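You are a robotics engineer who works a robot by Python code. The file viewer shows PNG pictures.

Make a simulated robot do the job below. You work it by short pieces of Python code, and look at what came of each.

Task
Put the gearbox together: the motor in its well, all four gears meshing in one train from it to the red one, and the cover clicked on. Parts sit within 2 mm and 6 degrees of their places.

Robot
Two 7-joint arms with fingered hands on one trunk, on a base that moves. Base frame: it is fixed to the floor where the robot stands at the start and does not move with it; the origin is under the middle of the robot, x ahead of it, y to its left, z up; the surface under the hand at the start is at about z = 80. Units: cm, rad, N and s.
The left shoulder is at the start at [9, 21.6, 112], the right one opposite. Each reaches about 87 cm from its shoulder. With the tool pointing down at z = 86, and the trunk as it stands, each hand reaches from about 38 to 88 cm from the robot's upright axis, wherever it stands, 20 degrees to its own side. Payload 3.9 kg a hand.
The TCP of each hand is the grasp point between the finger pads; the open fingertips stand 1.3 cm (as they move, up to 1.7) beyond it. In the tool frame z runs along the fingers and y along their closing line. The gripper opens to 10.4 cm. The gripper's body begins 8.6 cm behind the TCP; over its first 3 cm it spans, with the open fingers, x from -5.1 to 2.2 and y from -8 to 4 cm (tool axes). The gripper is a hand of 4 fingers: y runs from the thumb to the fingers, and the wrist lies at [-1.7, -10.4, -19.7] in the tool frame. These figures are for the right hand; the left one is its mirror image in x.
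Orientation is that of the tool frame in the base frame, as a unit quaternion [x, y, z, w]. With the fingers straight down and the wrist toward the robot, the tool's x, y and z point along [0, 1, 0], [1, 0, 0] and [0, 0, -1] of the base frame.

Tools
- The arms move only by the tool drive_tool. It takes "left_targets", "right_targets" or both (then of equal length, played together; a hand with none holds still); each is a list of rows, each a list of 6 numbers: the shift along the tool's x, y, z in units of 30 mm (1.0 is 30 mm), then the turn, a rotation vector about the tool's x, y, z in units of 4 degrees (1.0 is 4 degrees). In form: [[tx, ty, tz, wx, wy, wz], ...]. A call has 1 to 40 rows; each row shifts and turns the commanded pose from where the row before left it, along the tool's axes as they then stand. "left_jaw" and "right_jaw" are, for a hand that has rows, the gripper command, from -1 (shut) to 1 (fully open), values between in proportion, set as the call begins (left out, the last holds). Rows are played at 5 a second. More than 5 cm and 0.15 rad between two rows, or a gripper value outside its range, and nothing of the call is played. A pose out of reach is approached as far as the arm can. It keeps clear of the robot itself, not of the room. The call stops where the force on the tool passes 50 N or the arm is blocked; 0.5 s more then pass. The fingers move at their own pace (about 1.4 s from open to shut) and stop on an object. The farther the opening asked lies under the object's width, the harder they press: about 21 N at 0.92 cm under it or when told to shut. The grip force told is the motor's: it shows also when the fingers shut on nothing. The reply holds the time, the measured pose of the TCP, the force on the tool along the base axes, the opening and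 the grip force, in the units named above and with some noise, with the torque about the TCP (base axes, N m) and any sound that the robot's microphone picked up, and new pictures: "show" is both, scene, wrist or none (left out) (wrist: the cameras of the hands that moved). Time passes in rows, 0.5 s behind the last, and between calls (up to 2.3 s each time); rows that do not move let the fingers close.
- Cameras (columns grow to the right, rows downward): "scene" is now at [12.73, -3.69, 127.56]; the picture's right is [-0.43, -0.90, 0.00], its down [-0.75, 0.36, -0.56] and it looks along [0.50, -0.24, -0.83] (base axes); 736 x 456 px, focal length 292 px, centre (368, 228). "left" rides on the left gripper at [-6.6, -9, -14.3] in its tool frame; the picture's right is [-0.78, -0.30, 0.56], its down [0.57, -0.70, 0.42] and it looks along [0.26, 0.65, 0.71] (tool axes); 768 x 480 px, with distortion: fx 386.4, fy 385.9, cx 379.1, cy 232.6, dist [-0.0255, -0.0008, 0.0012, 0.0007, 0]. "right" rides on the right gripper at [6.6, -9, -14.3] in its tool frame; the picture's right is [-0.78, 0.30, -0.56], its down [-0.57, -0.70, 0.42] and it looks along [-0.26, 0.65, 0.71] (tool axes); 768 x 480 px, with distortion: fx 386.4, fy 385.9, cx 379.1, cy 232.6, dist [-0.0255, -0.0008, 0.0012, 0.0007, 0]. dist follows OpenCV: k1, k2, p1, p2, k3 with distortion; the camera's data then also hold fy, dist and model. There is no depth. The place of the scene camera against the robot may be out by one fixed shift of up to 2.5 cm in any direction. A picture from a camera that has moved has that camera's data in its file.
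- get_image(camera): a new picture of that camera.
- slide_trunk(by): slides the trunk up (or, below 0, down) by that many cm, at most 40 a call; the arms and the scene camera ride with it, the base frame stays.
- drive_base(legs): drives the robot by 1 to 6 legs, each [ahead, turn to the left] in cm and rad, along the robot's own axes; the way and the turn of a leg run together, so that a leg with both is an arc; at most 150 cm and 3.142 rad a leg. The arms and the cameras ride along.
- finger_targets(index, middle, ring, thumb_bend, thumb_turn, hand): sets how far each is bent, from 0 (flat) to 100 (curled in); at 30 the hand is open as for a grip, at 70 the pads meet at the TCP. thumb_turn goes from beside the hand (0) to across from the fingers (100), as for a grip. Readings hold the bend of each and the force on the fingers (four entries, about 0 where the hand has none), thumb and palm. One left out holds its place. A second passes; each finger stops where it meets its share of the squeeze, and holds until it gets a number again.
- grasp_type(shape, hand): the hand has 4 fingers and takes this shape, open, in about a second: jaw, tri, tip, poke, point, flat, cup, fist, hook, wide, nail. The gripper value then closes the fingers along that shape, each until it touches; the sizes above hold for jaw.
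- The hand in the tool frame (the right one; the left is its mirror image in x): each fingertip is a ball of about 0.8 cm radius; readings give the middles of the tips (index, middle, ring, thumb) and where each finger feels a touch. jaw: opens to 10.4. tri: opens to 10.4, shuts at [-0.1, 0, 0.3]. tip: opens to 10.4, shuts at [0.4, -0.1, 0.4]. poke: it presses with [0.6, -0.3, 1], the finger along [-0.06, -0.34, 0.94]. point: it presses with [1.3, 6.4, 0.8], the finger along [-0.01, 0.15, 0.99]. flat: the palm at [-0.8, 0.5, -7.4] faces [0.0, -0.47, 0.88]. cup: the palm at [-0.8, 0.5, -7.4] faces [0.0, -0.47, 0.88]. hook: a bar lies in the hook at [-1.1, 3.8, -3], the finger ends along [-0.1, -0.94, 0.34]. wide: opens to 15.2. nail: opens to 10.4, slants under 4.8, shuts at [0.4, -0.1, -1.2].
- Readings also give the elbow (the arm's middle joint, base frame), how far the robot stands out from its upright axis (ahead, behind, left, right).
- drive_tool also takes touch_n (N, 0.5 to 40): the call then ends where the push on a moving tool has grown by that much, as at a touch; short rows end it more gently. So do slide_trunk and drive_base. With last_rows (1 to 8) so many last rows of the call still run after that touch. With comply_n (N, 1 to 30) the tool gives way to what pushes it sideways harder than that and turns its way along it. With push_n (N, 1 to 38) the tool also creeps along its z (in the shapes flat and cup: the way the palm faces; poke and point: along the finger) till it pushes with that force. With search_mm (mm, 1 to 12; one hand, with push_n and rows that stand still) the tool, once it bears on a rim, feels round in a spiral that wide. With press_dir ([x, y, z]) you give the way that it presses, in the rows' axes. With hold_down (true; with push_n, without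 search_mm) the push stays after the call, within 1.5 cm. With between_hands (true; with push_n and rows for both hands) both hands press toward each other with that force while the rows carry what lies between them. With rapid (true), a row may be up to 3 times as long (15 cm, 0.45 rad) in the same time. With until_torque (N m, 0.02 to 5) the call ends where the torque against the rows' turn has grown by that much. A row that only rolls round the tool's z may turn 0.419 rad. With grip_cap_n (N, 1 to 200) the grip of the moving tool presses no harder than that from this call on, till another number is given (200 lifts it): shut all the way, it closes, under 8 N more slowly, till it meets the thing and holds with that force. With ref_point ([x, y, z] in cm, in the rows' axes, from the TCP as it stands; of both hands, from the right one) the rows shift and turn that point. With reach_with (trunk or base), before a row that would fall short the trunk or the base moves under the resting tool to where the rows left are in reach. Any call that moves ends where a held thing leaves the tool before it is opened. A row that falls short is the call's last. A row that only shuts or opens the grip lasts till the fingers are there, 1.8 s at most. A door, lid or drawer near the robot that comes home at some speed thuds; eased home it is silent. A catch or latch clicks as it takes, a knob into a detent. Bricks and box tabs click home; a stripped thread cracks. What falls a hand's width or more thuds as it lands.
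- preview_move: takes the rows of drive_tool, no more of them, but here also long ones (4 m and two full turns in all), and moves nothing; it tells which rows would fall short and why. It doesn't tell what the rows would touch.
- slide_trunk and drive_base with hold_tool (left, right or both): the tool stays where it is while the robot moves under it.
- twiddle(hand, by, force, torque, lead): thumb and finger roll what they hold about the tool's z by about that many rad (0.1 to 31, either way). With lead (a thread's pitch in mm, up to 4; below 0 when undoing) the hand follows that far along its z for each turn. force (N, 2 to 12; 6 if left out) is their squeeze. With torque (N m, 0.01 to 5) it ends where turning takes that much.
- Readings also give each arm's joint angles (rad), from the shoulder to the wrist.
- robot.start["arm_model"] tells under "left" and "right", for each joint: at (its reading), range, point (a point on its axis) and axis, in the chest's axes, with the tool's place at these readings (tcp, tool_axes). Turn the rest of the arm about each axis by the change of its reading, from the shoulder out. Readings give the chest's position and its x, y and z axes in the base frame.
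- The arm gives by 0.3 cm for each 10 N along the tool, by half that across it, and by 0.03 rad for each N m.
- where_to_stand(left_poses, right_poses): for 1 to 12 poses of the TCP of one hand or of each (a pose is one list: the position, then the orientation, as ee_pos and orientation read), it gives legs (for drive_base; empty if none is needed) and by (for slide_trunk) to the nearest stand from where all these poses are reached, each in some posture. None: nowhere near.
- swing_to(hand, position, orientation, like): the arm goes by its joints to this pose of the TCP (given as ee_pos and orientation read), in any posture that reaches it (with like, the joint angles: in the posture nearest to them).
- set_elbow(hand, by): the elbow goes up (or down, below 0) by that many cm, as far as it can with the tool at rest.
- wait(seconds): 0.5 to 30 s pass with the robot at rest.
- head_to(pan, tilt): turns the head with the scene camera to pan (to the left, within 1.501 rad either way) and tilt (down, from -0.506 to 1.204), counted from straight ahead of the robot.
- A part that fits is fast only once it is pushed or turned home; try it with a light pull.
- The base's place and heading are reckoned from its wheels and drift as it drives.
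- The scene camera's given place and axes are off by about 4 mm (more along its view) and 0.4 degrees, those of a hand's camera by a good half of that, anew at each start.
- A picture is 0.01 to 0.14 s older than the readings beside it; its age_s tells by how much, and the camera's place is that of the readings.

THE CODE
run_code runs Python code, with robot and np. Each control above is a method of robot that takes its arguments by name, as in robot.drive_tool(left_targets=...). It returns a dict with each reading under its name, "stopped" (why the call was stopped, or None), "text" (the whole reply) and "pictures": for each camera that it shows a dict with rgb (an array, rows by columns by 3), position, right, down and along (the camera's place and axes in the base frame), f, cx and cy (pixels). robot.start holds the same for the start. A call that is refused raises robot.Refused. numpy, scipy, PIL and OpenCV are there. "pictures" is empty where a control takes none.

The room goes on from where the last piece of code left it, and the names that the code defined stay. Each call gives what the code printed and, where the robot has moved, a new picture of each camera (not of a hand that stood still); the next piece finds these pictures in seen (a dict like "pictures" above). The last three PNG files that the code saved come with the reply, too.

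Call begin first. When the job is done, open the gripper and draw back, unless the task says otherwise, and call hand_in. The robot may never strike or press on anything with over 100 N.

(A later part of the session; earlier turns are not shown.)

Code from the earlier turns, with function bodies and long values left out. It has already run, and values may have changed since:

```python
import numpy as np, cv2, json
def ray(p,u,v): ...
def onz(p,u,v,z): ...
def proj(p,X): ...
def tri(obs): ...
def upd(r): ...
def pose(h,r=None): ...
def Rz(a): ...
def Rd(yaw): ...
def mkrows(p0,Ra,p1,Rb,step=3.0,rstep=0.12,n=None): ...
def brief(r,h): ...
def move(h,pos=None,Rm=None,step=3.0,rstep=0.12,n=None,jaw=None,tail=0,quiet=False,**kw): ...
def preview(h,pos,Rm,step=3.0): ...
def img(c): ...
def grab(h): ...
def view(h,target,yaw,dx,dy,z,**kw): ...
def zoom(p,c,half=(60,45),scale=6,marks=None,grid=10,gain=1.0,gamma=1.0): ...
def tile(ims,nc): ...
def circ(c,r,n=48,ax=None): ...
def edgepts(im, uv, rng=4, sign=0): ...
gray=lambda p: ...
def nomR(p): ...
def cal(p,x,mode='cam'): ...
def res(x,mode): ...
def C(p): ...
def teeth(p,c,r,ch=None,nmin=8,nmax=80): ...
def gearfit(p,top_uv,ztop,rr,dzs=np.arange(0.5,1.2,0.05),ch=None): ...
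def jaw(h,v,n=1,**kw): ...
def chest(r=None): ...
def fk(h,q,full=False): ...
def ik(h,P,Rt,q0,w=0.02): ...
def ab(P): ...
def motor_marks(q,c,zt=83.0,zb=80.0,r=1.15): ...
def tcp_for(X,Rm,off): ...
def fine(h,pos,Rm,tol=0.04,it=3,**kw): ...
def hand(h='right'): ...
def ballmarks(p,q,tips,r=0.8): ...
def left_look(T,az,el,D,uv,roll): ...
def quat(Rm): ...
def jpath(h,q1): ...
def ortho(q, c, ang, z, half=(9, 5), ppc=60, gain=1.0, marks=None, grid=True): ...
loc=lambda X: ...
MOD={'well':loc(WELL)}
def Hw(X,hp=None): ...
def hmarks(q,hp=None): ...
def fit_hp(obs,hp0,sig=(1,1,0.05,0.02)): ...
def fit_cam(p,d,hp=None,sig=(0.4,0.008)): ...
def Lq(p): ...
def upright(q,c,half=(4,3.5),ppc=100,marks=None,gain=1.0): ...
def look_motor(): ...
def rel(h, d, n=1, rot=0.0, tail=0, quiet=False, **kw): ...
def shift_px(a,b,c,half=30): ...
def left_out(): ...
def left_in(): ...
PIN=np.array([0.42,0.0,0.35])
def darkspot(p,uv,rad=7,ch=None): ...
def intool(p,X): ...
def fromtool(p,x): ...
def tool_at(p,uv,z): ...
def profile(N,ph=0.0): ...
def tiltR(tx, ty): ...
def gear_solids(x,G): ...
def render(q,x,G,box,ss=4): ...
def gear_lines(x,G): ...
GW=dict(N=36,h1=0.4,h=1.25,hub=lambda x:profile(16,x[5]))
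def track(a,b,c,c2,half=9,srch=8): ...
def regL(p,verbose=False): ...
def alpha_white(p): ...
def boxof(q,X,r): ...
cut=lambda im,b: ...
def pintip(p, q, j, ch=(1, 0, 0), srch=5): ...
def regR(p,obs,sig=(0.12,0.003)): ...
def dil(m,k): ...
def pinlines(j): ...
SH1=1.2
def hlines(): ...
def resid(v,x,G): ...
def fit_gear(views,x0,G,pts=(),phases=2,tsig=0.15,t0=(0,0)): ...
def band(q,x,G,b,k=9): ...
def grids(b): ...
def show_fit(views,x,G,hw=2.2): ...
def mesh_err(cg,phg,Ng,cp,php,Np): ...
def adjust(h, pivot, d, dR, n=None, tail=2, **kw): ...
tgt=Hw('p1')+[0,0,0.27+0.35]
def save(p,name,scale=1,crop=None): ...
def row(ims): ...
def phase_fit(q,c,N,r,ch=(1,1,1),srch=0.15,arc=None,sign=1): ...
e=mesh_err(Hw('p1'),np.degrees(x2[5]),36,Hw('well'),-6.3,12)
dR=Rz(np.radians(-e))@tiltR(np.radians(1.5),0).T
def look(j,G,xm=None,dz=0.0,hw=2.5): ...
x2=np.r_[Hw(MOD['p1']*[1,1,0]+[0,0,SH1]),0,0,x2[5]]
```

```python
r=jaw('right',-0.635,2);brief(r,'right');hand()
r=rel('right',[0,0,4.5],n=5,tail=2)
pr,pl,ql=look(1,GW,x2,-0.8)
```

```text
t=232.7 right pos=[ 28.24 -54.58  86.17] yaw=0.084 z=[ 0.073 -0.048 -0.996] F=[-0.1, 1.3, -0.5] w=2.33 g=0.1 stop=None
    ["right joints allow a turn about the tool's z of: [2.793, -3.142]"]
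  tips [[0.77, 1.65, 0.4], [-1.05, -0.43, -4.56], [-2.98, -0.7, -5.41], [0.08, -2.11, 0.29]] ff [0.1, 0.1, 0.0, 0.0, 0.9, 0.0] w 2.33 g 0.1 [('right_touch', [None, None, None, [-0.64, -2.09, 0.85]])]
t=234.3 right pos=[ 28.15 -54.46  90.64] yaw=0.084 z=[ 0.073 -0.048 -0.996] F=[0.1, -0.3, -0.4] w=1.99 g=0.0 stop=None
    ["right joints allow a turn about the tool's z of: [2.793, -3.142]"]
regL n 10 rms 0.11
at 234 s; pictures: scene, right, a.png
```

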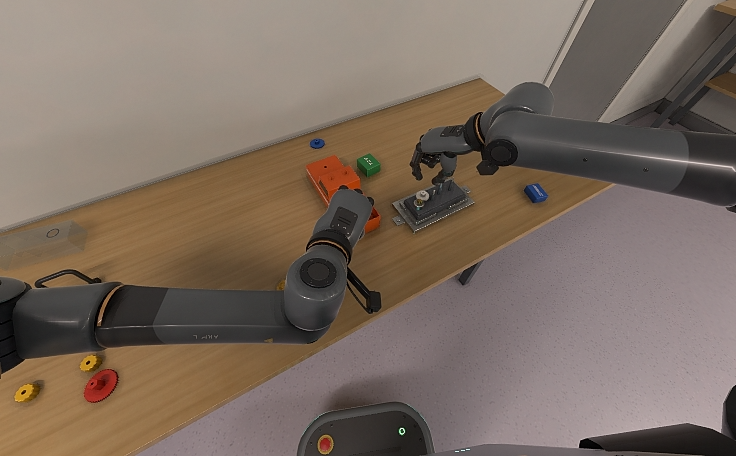

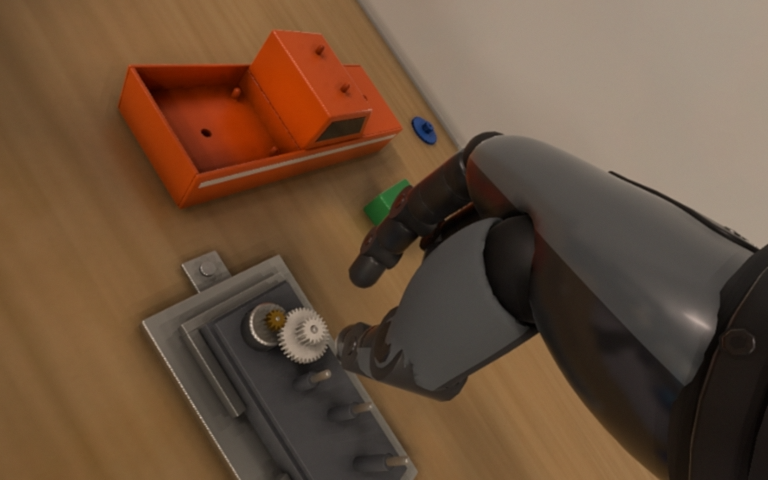

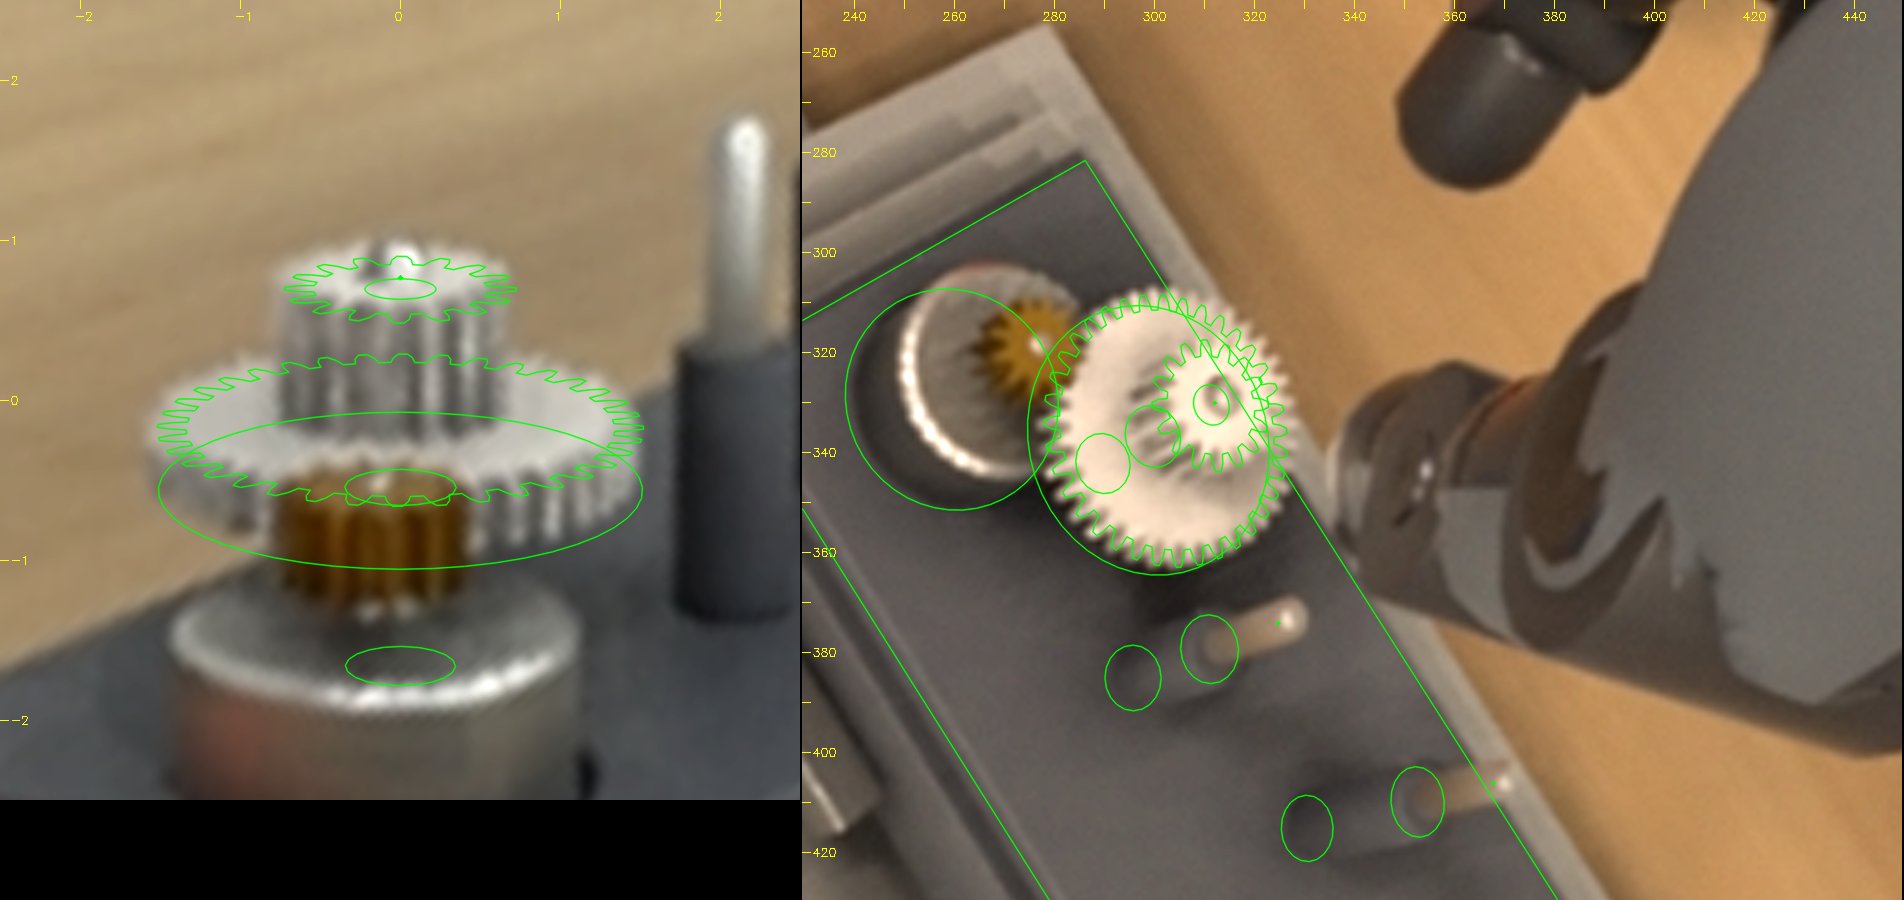

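```python
SH1=1.26
def flat(h):  # make the tool vertical again, keeping its yaw
    p,Ra=pose(h);return Rd(np.arctan2(Ra[1,1],Ra[0,1]))
r=move('right',pose('right')[0]+[0,0,5],Rd(-0.2))
left_out()
r=jaw('right',-0.5,1)
def hover_gear(X0,RG,dz=3.0):
    Pg=tcp_for([X0[0],X0[1],81.0],RG,PIN)
    r=move('right',Pg+[0,0,13],RG)
    r=move('right',Pg+[0,0,dz],RG,step=2,touch_n=4,tail=2);hand()
    return grab('right')
RG=Rd(-0.1);Y1=np.array([38.2,-19.8,81.35])
p=hover_gear(Y1,RG)
b=darkspot(p,proj(C(p),Y1),7);b=darkspot(p,b,6);X=onz(C(p),*b,81.35);print(b,X,intool(p,X))
save(zoom(p,(340,320),(70,70),6,[proj(C(p),Y1),(b,(255,0,0))]),'a.png')
```

```text
t=235.4 right pos=[ 28.2  -54.57  95.69] yaw=-0.203 z=[ 0.007 -0.005 -1.   ] F=[0.1, 0.5, 0.8] w=1.99 g=0.0 stop=None
    ["right joints allow a turn about the tool's z of: [2.443, -3.316]"]
t=239.2 left pos=[ 61.27 -20.22  99.87] yaw=-1.450 z=[ 0.497 -0.437 -0.75 ] F=[0.1, 0.1, 0.4] w=0.0 g=0.0 stop=None
    ["left joints allow a turn about the tool's z of: [0.0, -2.269]"]
[0.503, 1.772, -0.96, 2.053, -0.963, -0.291, 2.189] [43.7, 28.01, 123.02]
t=242.7 right pos=[ 38.13 -20.37  94.42] yaw=-0.103 z=[-0.006  0.    -1.   ] F=[0.2, -0.9, 0.5] w=2.57 g=0.1 stop=None
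    ["right joints allow a turn about the tool's z of: [1.745, -4.014]"]
t=247.2 right pos=[ 38.15 -19.87  84.36] yaw=-0.096 z=[-0.003  0.006 -1.   ] F=[-0.2, -1.4, 0.2] w=2.57 g=0.0 stop=None
    ["right joints allow a turn about the tool's z of: [1.745, -3.316]"]
  tips [[0.85, 1.95, 0.29], [-1.05, -0.43, -4.56], [-2.98, -0.7, -5.41], [-0.15, -2.03, 0.28]] ff [0.0, 0.1, 0.0, 0.0, 0.0, 0.0] w 2.57 g 0.0 []
[337.215 323.244] [ 38.087 -19.75   81.35 ] [ 0.097 -0.064  3.011]
at 247 s; pictures: scene, right, left, a.png
```

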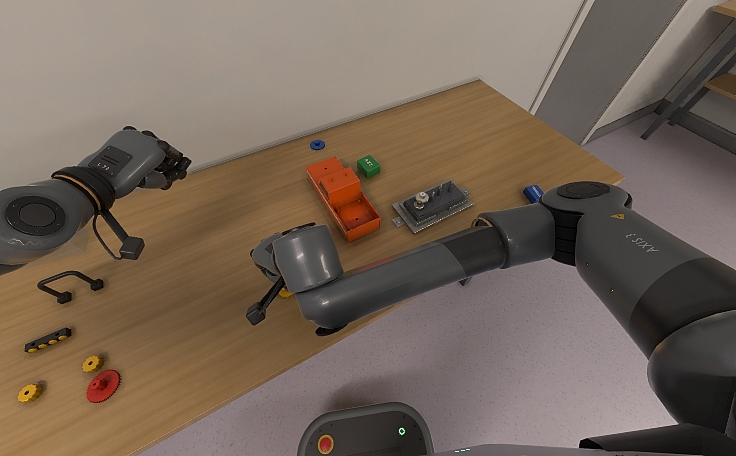

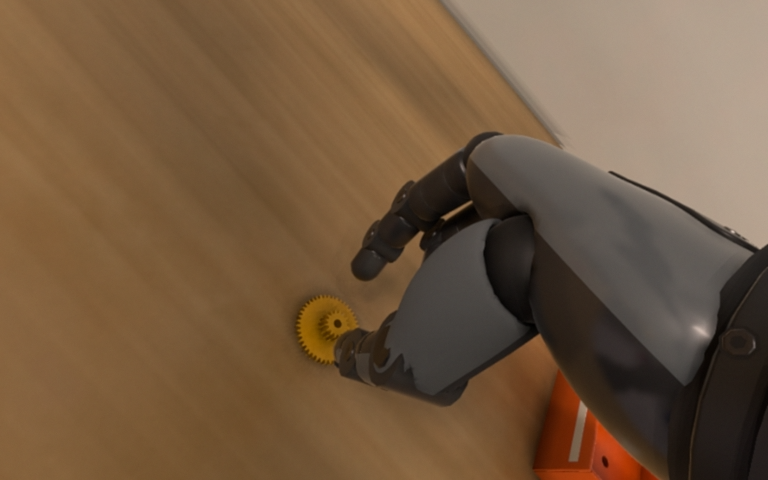

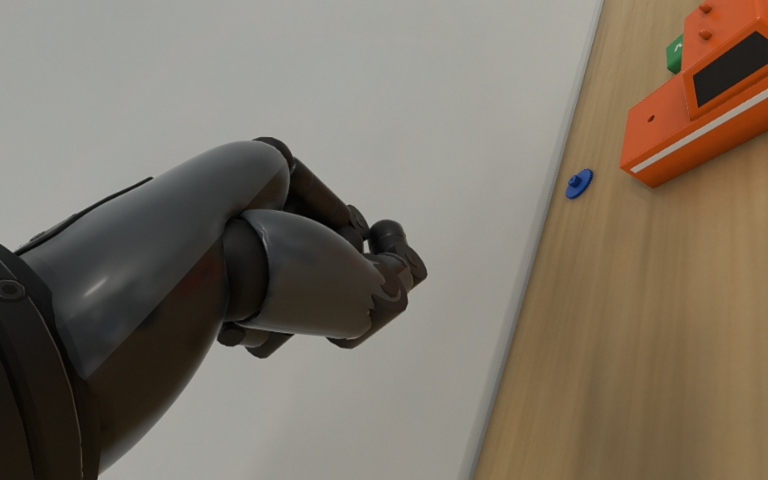

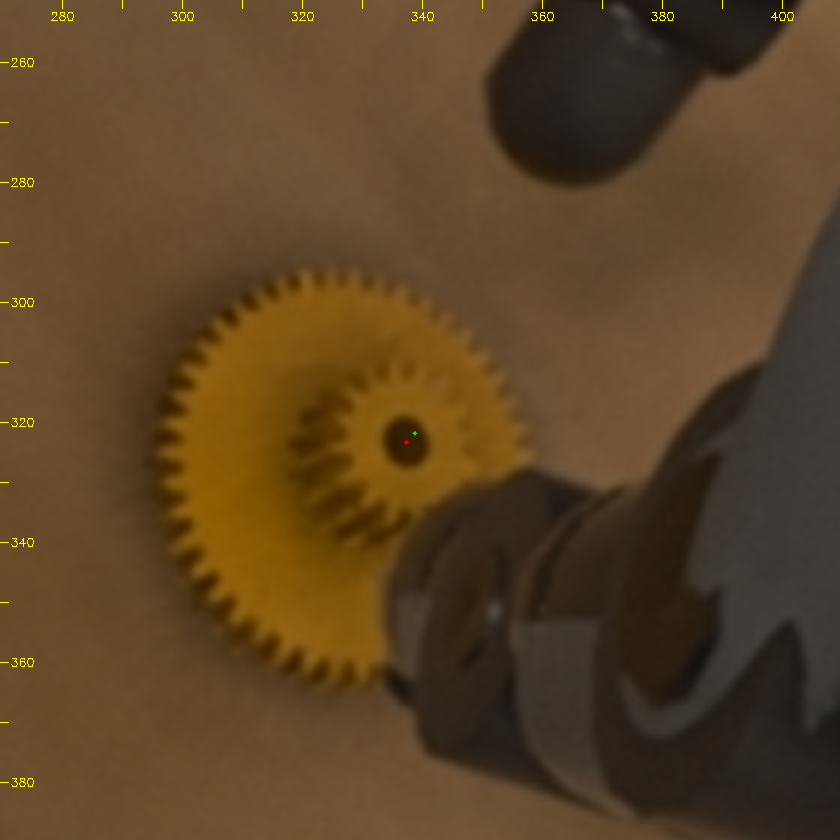

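```python
e=intool(p,X)-PIN
r=rel('right',RG[:,0]*e[0]+RG[:,1]*e[1]+[0,0,-1.8],n=3,touch_n=3)
r=rel('right',[0,0,-1.6],n=14,touch_n=2.0,tail=1);hand()
p=grab('right')
b=darkspot(p,(361,302),6);print(b,[tool_at(p,b,z) for z in(0.0,0.17,0.3)])
save(zoom(p,(355,305),(60,60),7,[(b,(255,0,0))],gain=1.4),'a.png')
```

```text
t=248.4 right pos=[ 38.08 -20.22  82.41] yaw=-0.096 z=[-0.003  0.006 -1.   ] F=[1.3, 0.7, -1.3] w=2.57 g=0.1 stop=None
    ["right joints allow a turn about the tool's z of: [1.745, -0.873]"]
t=251.7 right pos=[ 38.08 -20.16  81.5 ] yaw=-0.096 z=[-0.003  0.006 -1.   ] F=[0.5, 0.2, 1.5] w=2.4 g=0.0 stop=stopped in row 14 (right hand): the force on the tool changed by as much as was asked; the commanded pose now lies on the row's line, as far along as the tool got
    ["right joints allow a turn about the tool's z of: [1.222, -0.873]", "stopped in row 14 (right hand): the force on the tool changed by as much as was asked; the commanded pose now lies on the row's line, as far along as the tool got"]
  tips [[0.88, 2.0, 0.47], [-1.05, -0.43, -4.56], [-2.98, -0.7, -5.41], [-0.15, -2.03, 0.28]] ff [2.2, 0.0, 0.0, 0.0, 0.0, 0.0] w 2.4 g 0.0 [('right_touch', [[0.74, 1.78, 0.9], None, None, None])]
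[363.371 300.761] [array([0.461, 0.012, 0.   ]), array([0.39 , 0.121, 0.17 ]), array([0.337, 0.204, 0.3  ])]
at 252 s; pictures: scene, right, a.png
```

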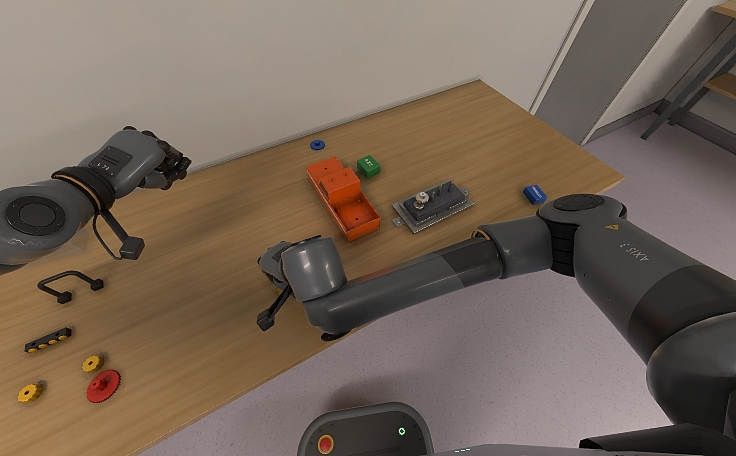

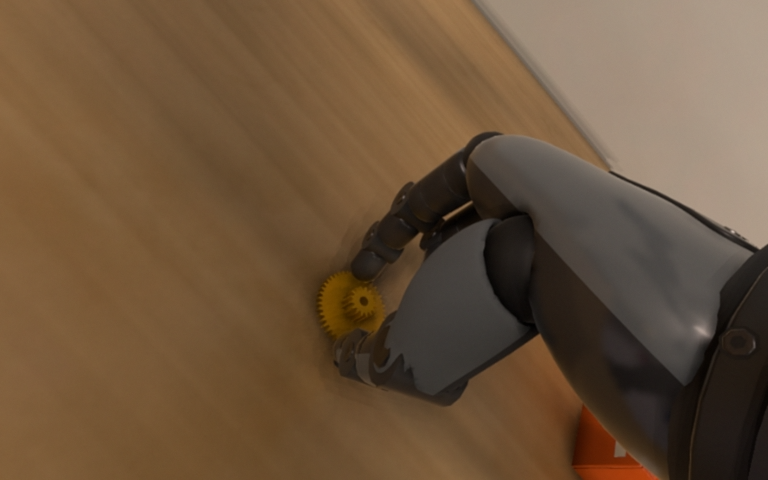

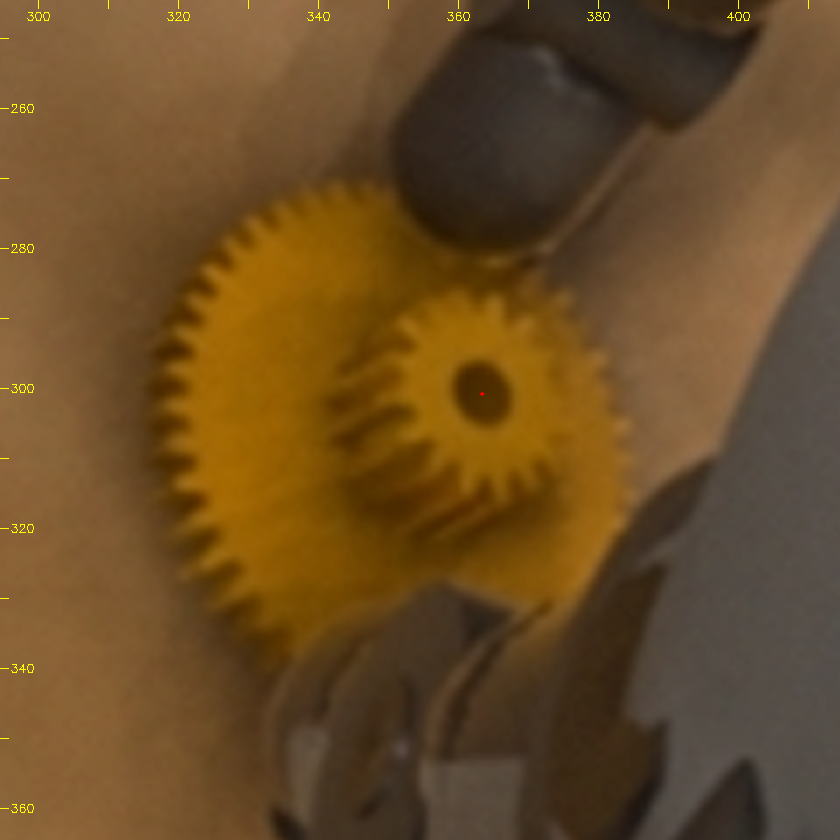

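```python
r=rel('right',[0,0,0.28],tail=1)
r=jaw('right',-1,3,grip_cap_n=5);brief(r,'right');hand()
p1=grab('right')
r=rel('right',[0,0,3.2],n=5,tail=2);hand()
p2=grab('right')
save(tile([zoom(p_,(355,305),(60,60),7,gain=1.4) for p_ in(p1,p2)],2),'a.png')
```

```text
t=252.4 right pos=[ 37.9  -20.32  81.65] yaw=-0.096 z=[-0.003  0.006 -1.   ] F=[0.1, 0.3, 0.3] w=2.7 g=0.2 stop=None
    ["right joints allow a turn about the tool's z of: [1.222, -0.873]"]
t=254.1 right pos=[ 37.91 -20.32  81.66] yaw=-0.096 z=[-0.003  0.006 -1.   ] F=[0.5, -0.4, -0.7] w=1.53 g=4.3 stop=None
    ["right joints allow a turn about the tool's z of: [1.222, -0.873]"]
  tips [[0.8, 1.43, 0.45], [-1.02, -0.44, -5.3], [-2.98, -0.77, -6.08], [-0.08, -1.63, 0.16]] ff [3.6, 0.1, 0.0, 0.1, 3.6, 0.0] w 1.53 g 4.3 [('right_touch', [[0.26, 1.53, 1.33], None, None, [-0.21, -1.87, 1.13]])]
t=255.6 right pos=[ 38.   -20.36  84.91] yaw=-0.096 z=[-0.003  0.006 -1.   ] F=[0.3, 0.4, 0.1] w=1.53 g=4.6 stop=None
    ["right joints allow a turn about the tool's z of: [1.745, -3.491]"]
  tips [[0.8, 1.43, 0.45], [-1.06, -0.34, -5.63], [-2.96, -0.5, -6.37], [-0.08, -1.63, 0.16]] ff [3.6, 0.1, 0.0, 0.0, 3.6, 0.0] w 1.53 g 4.6 [('right_touch', [[0.31, 1.45, 1.3], None, None, [-0.17, -1.78, 1.22]])]
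at 256 s; pictures: scene, right, a.png
```

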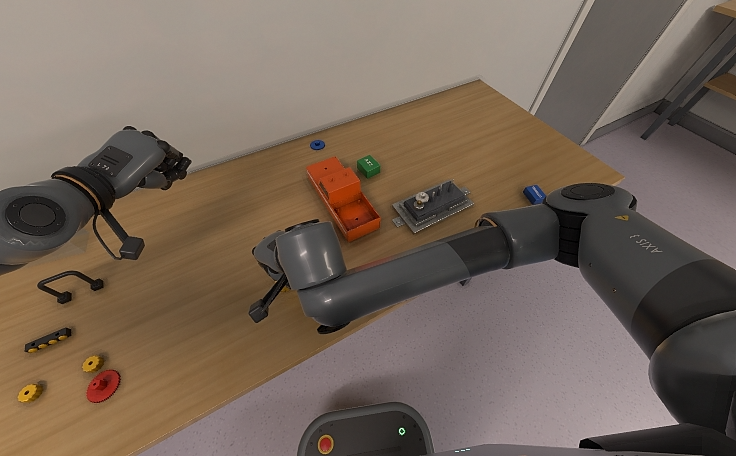

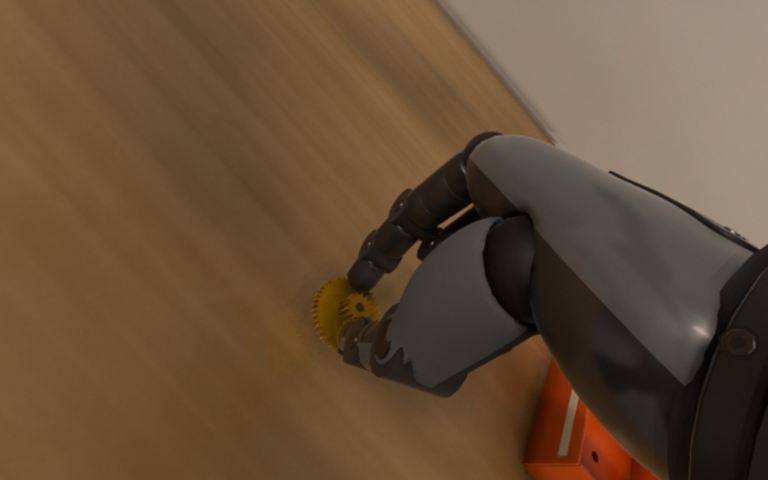

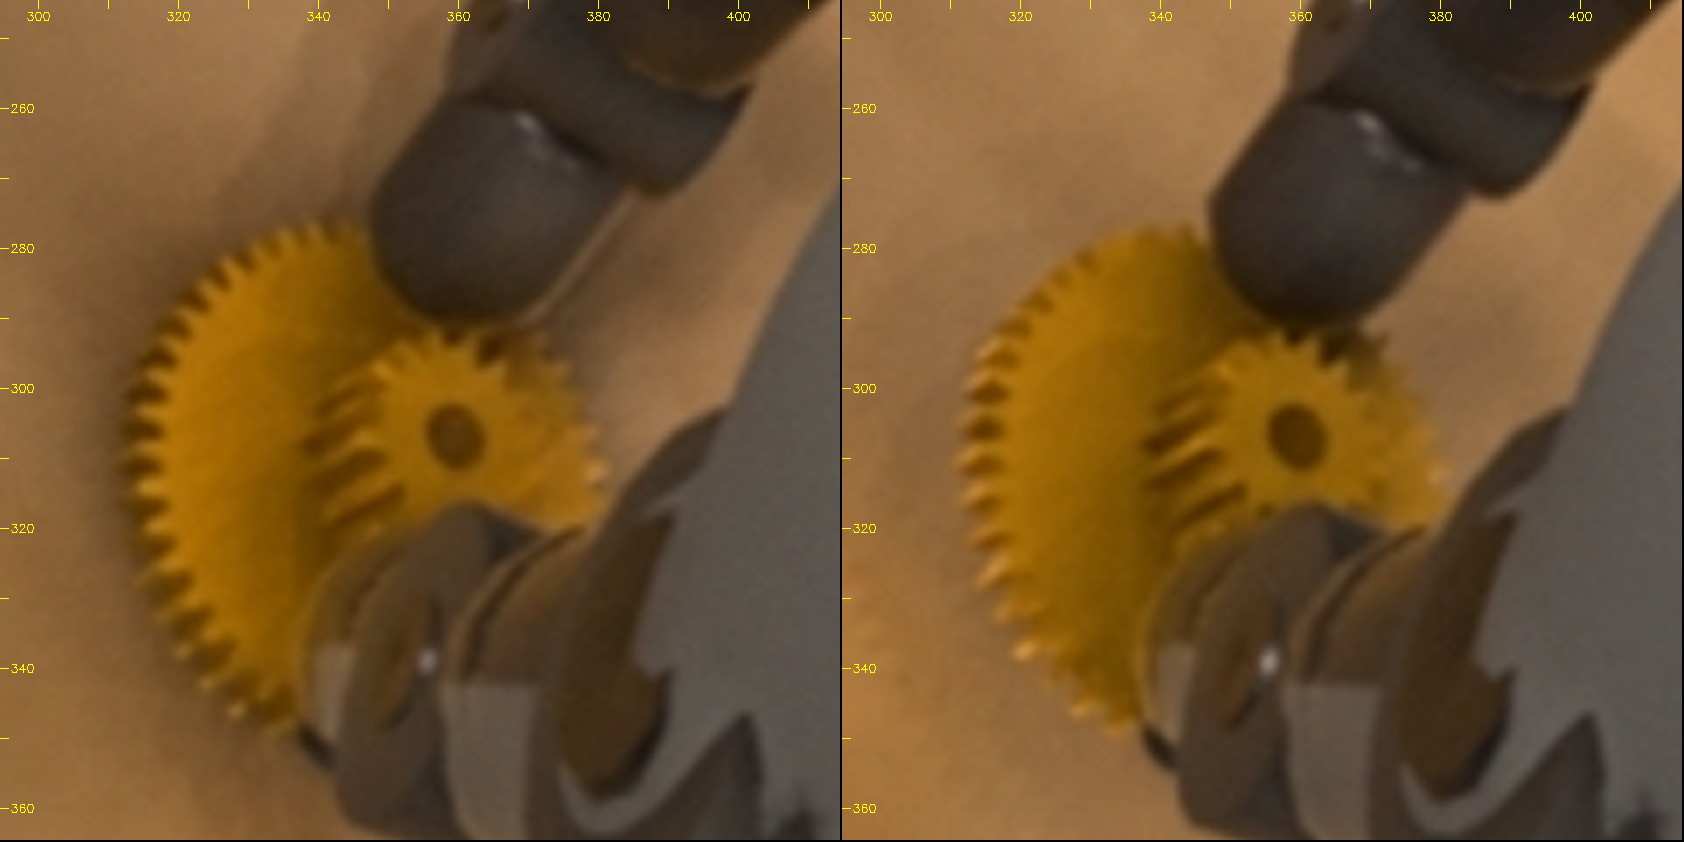

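```python
r=rel('right',[0,0,8],n=6)
RI=Rd(-0.5)
GOFF=np.r_[tool_at(p2,(359.3,307),0.25)[:2],1.55];print(GOFF)
r=move('right',tcp_for(Hw('p2')+[0,0,5.5],RI,GOFF),RI,step=2);hand()
left_in()
r=move('right',tcp_for(Hw('p2')+[0,0,1.8],RI,GOFF),RI,step=1,tail=2);hand()
GY=dict(N=44,h1=0.4,h=1.3,hub=lambda x:profile(16,x[5]))
x2=np.r_[Hw('p2')+[0,0,1.8],0,0,0]
pr,pl,ql=look(2,GY,x2,1.3,3)
```

```text
t=257.2 right pos=[ 37.94 -20.32  92.69] yaw=-0.096 z=[-0.003  0.006 -1.   ] F=[0.3, 0.0, -0.6] w=1.53 g=4.6 stop=None
    ["right joints allow a turn about the tool's z of: [1.745, -4.014]"]
[ 0.43  -0.228  1.55 ]
t=261.4 right pos=[ 26.5  -56.14  93.45] yaw=-0.500 z=[ 0.005  0.003 -1.   ] F=[-0.3, 0.8, 0.1] w=1.52 g=4.7 stop=None
    ["right joints allow a turn about the tool's z of: [2.269, -3.491]"]
  tips [[0.8, 1.43, 0.45], [-1.06, -0.34, -5.63], [-2.96, -0.5, -6.37], [-0.08, -1.63, 0.16]] ff [3.7, 0.0, 0.0, 0.0, 3.6, 0.0] w 1.52 g 4.7 [('right_touch', [[0.29, 1.58, 1.36], None, None, [-0.17, -1.79, 1.15]])]
t=267.5 left pos=[ 34.35 -36.21  91.54] yaw=-1.439 z=[ 0.502 -0.43  -0.75 ] F=[0.5, 0.7, -0.2] w=0.0 g=0.0 stop=None
    ["left joints allow a turn about the tool's z of: [1.745, -1.745]"]
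[0.812, 0.796, -1.504, 2.159, -0.508, -1.262, 1.302] [46.82, 7.85, 103.93]
t=269.2 right pos=[ 26.33 -55.91  89.39] yaw=-0.499 z=[-0.003  0.001 -1.   ] F=[-0.4, 0.4, -0.4] w=1.52 g=5.1 stop=None
    ["right joints allow a turn about the tool's z of: [2.269, -3.491]"]
  tips [[0.8, 1.43, 0.45], [-1.06, -0.34, -5.63], [-2.96, -0.5, -6.37], [-0.08, -1.63, 0.16]] ff [3.6, 0.0, 0.1, 0.0, 3.6, 0.1] w 1.52 g 5.1 [('right_touch', [[0.31, 1.49, 1.32], None, None, [-0.17, -1.79, 1.21]])]
regL n 8 rms 0.11
at 269 s; pictures: scene, right, left, a.png
```

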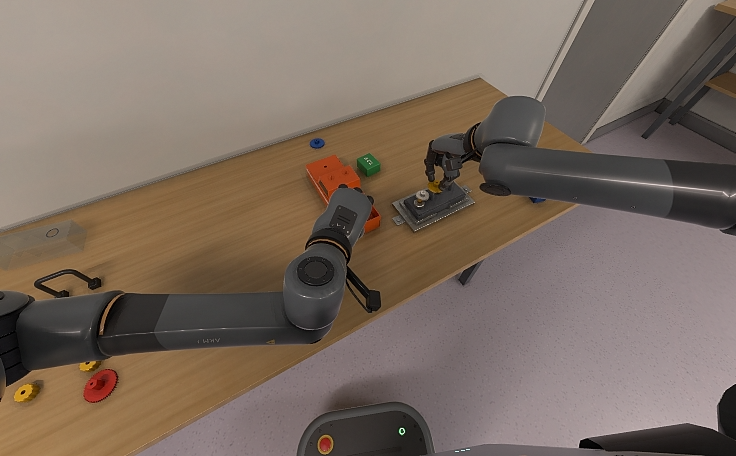

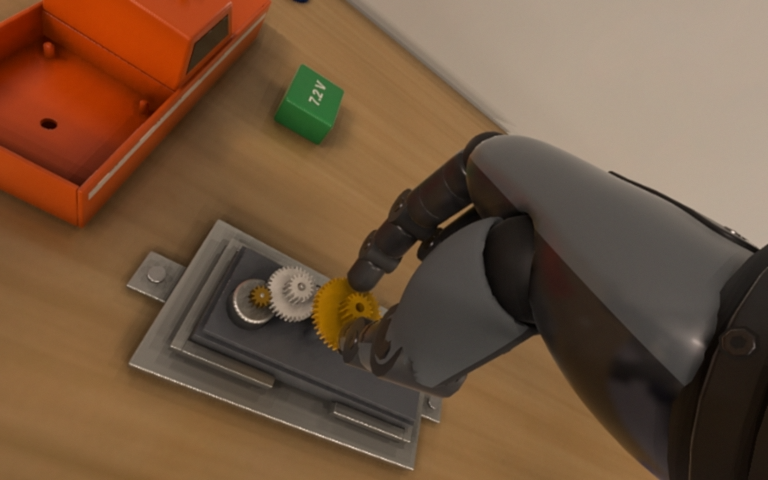

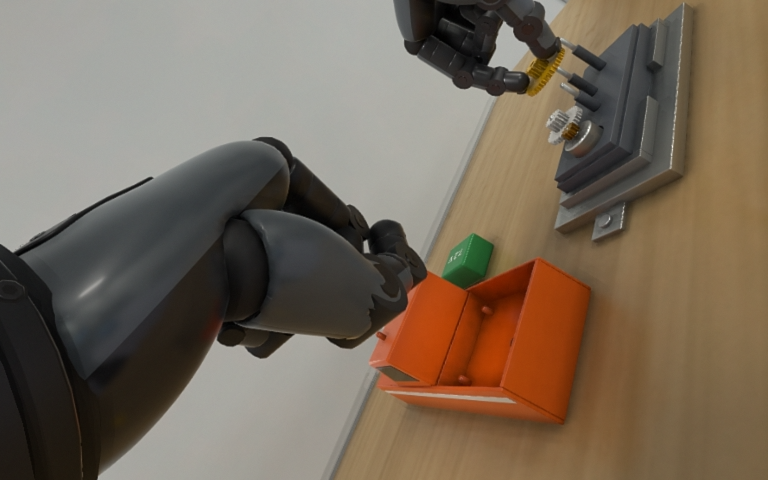

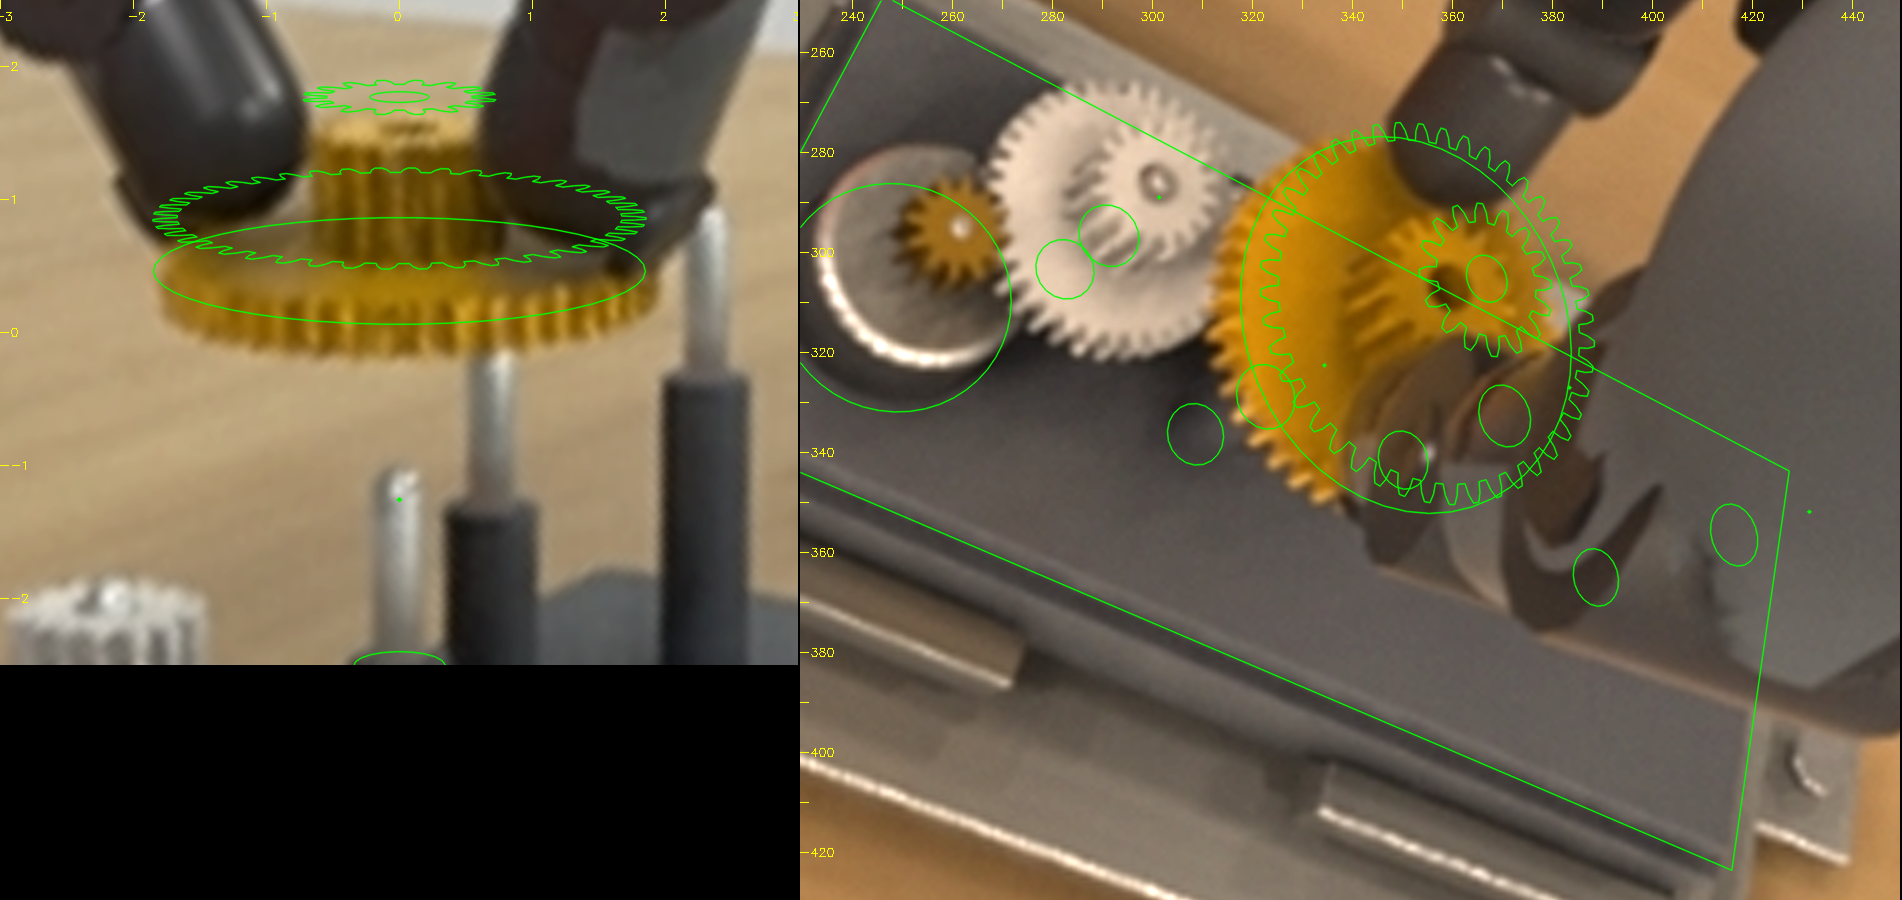

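```python
qr=regR(pr,[('p1',(301.2,285.3)),('p1',(301.2,285.3)),('cC',(416,421))])
def ratio(p): im=p['rgb'].astype(np.float32);return im[...,2]/(im[...,0]+1e-3)
b=darkspot(pr,(359.3,307),6);print(b)
x=np.r_[onz(qr,*b,Hw('p2')[2]+1.55+1.3)-[0,0,1.3],0,0,0]
a,ph,cg=phase_fit(qr,x[:3]+[0,0,0.4],44,1.76,(1,1,0),srch=0.1,arc=(60,190));print(a,ph,cg);x[5]=np.radians(ph)
bl=boxof(ql,x[:3]+[0,0,.5],36);br=boxof(qr,x[:3]+[0,0,.5],52)
rl=cut(ratio(pl),bl);rr=cut(ratio(pr),br)
print(np.percentile(rl,[5,15,50,75,95]),np.percentile(rr,[5,15,50,75,95]))
Al=np.clip((0.66-rl)/(0.66-0.2),0,1);Wl=~dil(cut(pl['rgb'][...,0],bl)<70,3)&band(ql,x,GY,bl,7)&(rl<0.72)
U,V=grids(br);I=cut(pr['rgb'][...,0].astype(float)-pr['rgb'][...,2],br);Ar=np.clip((I-10)/(105-10),0,1);Wr=(V>318)&(U<336)&band(qr,x,GY,br,7)
views=[(ql,Al,Wl,bl),(qr,Ar,Wr,br)]
x=fit_gear(views,x,GY,[(qr,1.3,b,1.5)],phases=1,tsig=0.03)
print(x[:3]-Hw('p2'))
show_fit(views,x,GY,2.5)
print(phase_fit(qr,Hw(MOD['p1']*[1,1,0]+[0,0,SH1+1.3]),16,0.65,srch=0.1),phase_fit(qr,Hw(MOD['p1']*[1,1,0]+[0,0,SH1+0.4]),36,1.45,srch=0.1),Hw('p1'))
```

```text
regR rms 0.07 shift [-0.135 -0.065 -0.122] [-0.001 -0.    -0.001]
[359.291 307.197]
28.111667040950095 -3.2998304137823378 [ 26.036 -55.298  88.247]
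[0.074 0.352 0.684 0.857 0.982] [0.023 0.056 0.542 0.773 0.879]
gear cost 7.5 pos [ 26.186 -55.328  87.843] tilt deg [ 1.582 -3.203] phase 0.9
[-0.175  0.347  1.545]
(np.float64(34.863596402448145), np.float64(-11.121061789792078), array([ 28.134, -54.105,  85.781])) (np.float64(33.070492319391555), np.float64(4.91455234094155), array([ 28.134, -54.105,  84.881])) [ 28.184 -54.105  85.794]
at 269 s; pictures: a.png, b.png
```

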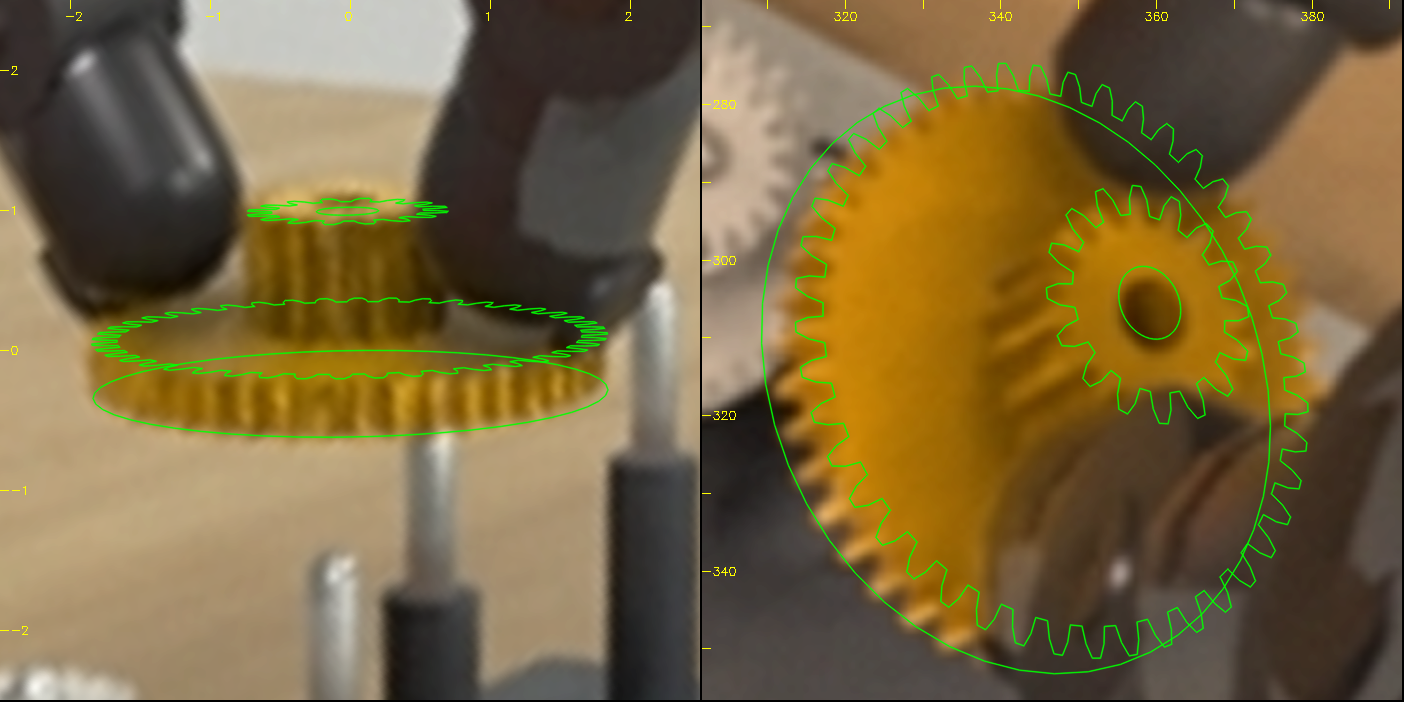

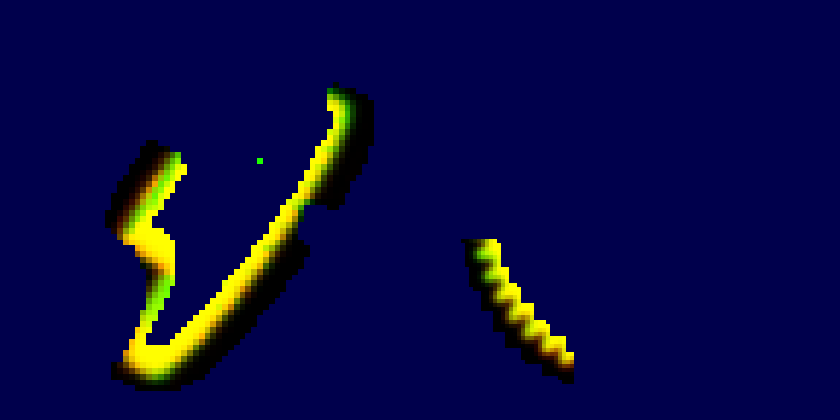

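```python
xw=np.r_[Hw(MOD['p1']*[1,1,0]+[0,0,SH1]),0,0,np.radians(4.9)]
save(zoom(pr,(305,335),(135,105),7,[proj(qr,l) for l in hlines()+gear_lines(xw,GW)[:1]],gain=1.5),'a.png')
save(upright(ql,Hw([-1,0,2.5]),(7,4.5),120,hlines()+gear_lines(xw,GW),1.3),'b.png')
```

```text
at 269 s; pictures: a.png, b.png
```

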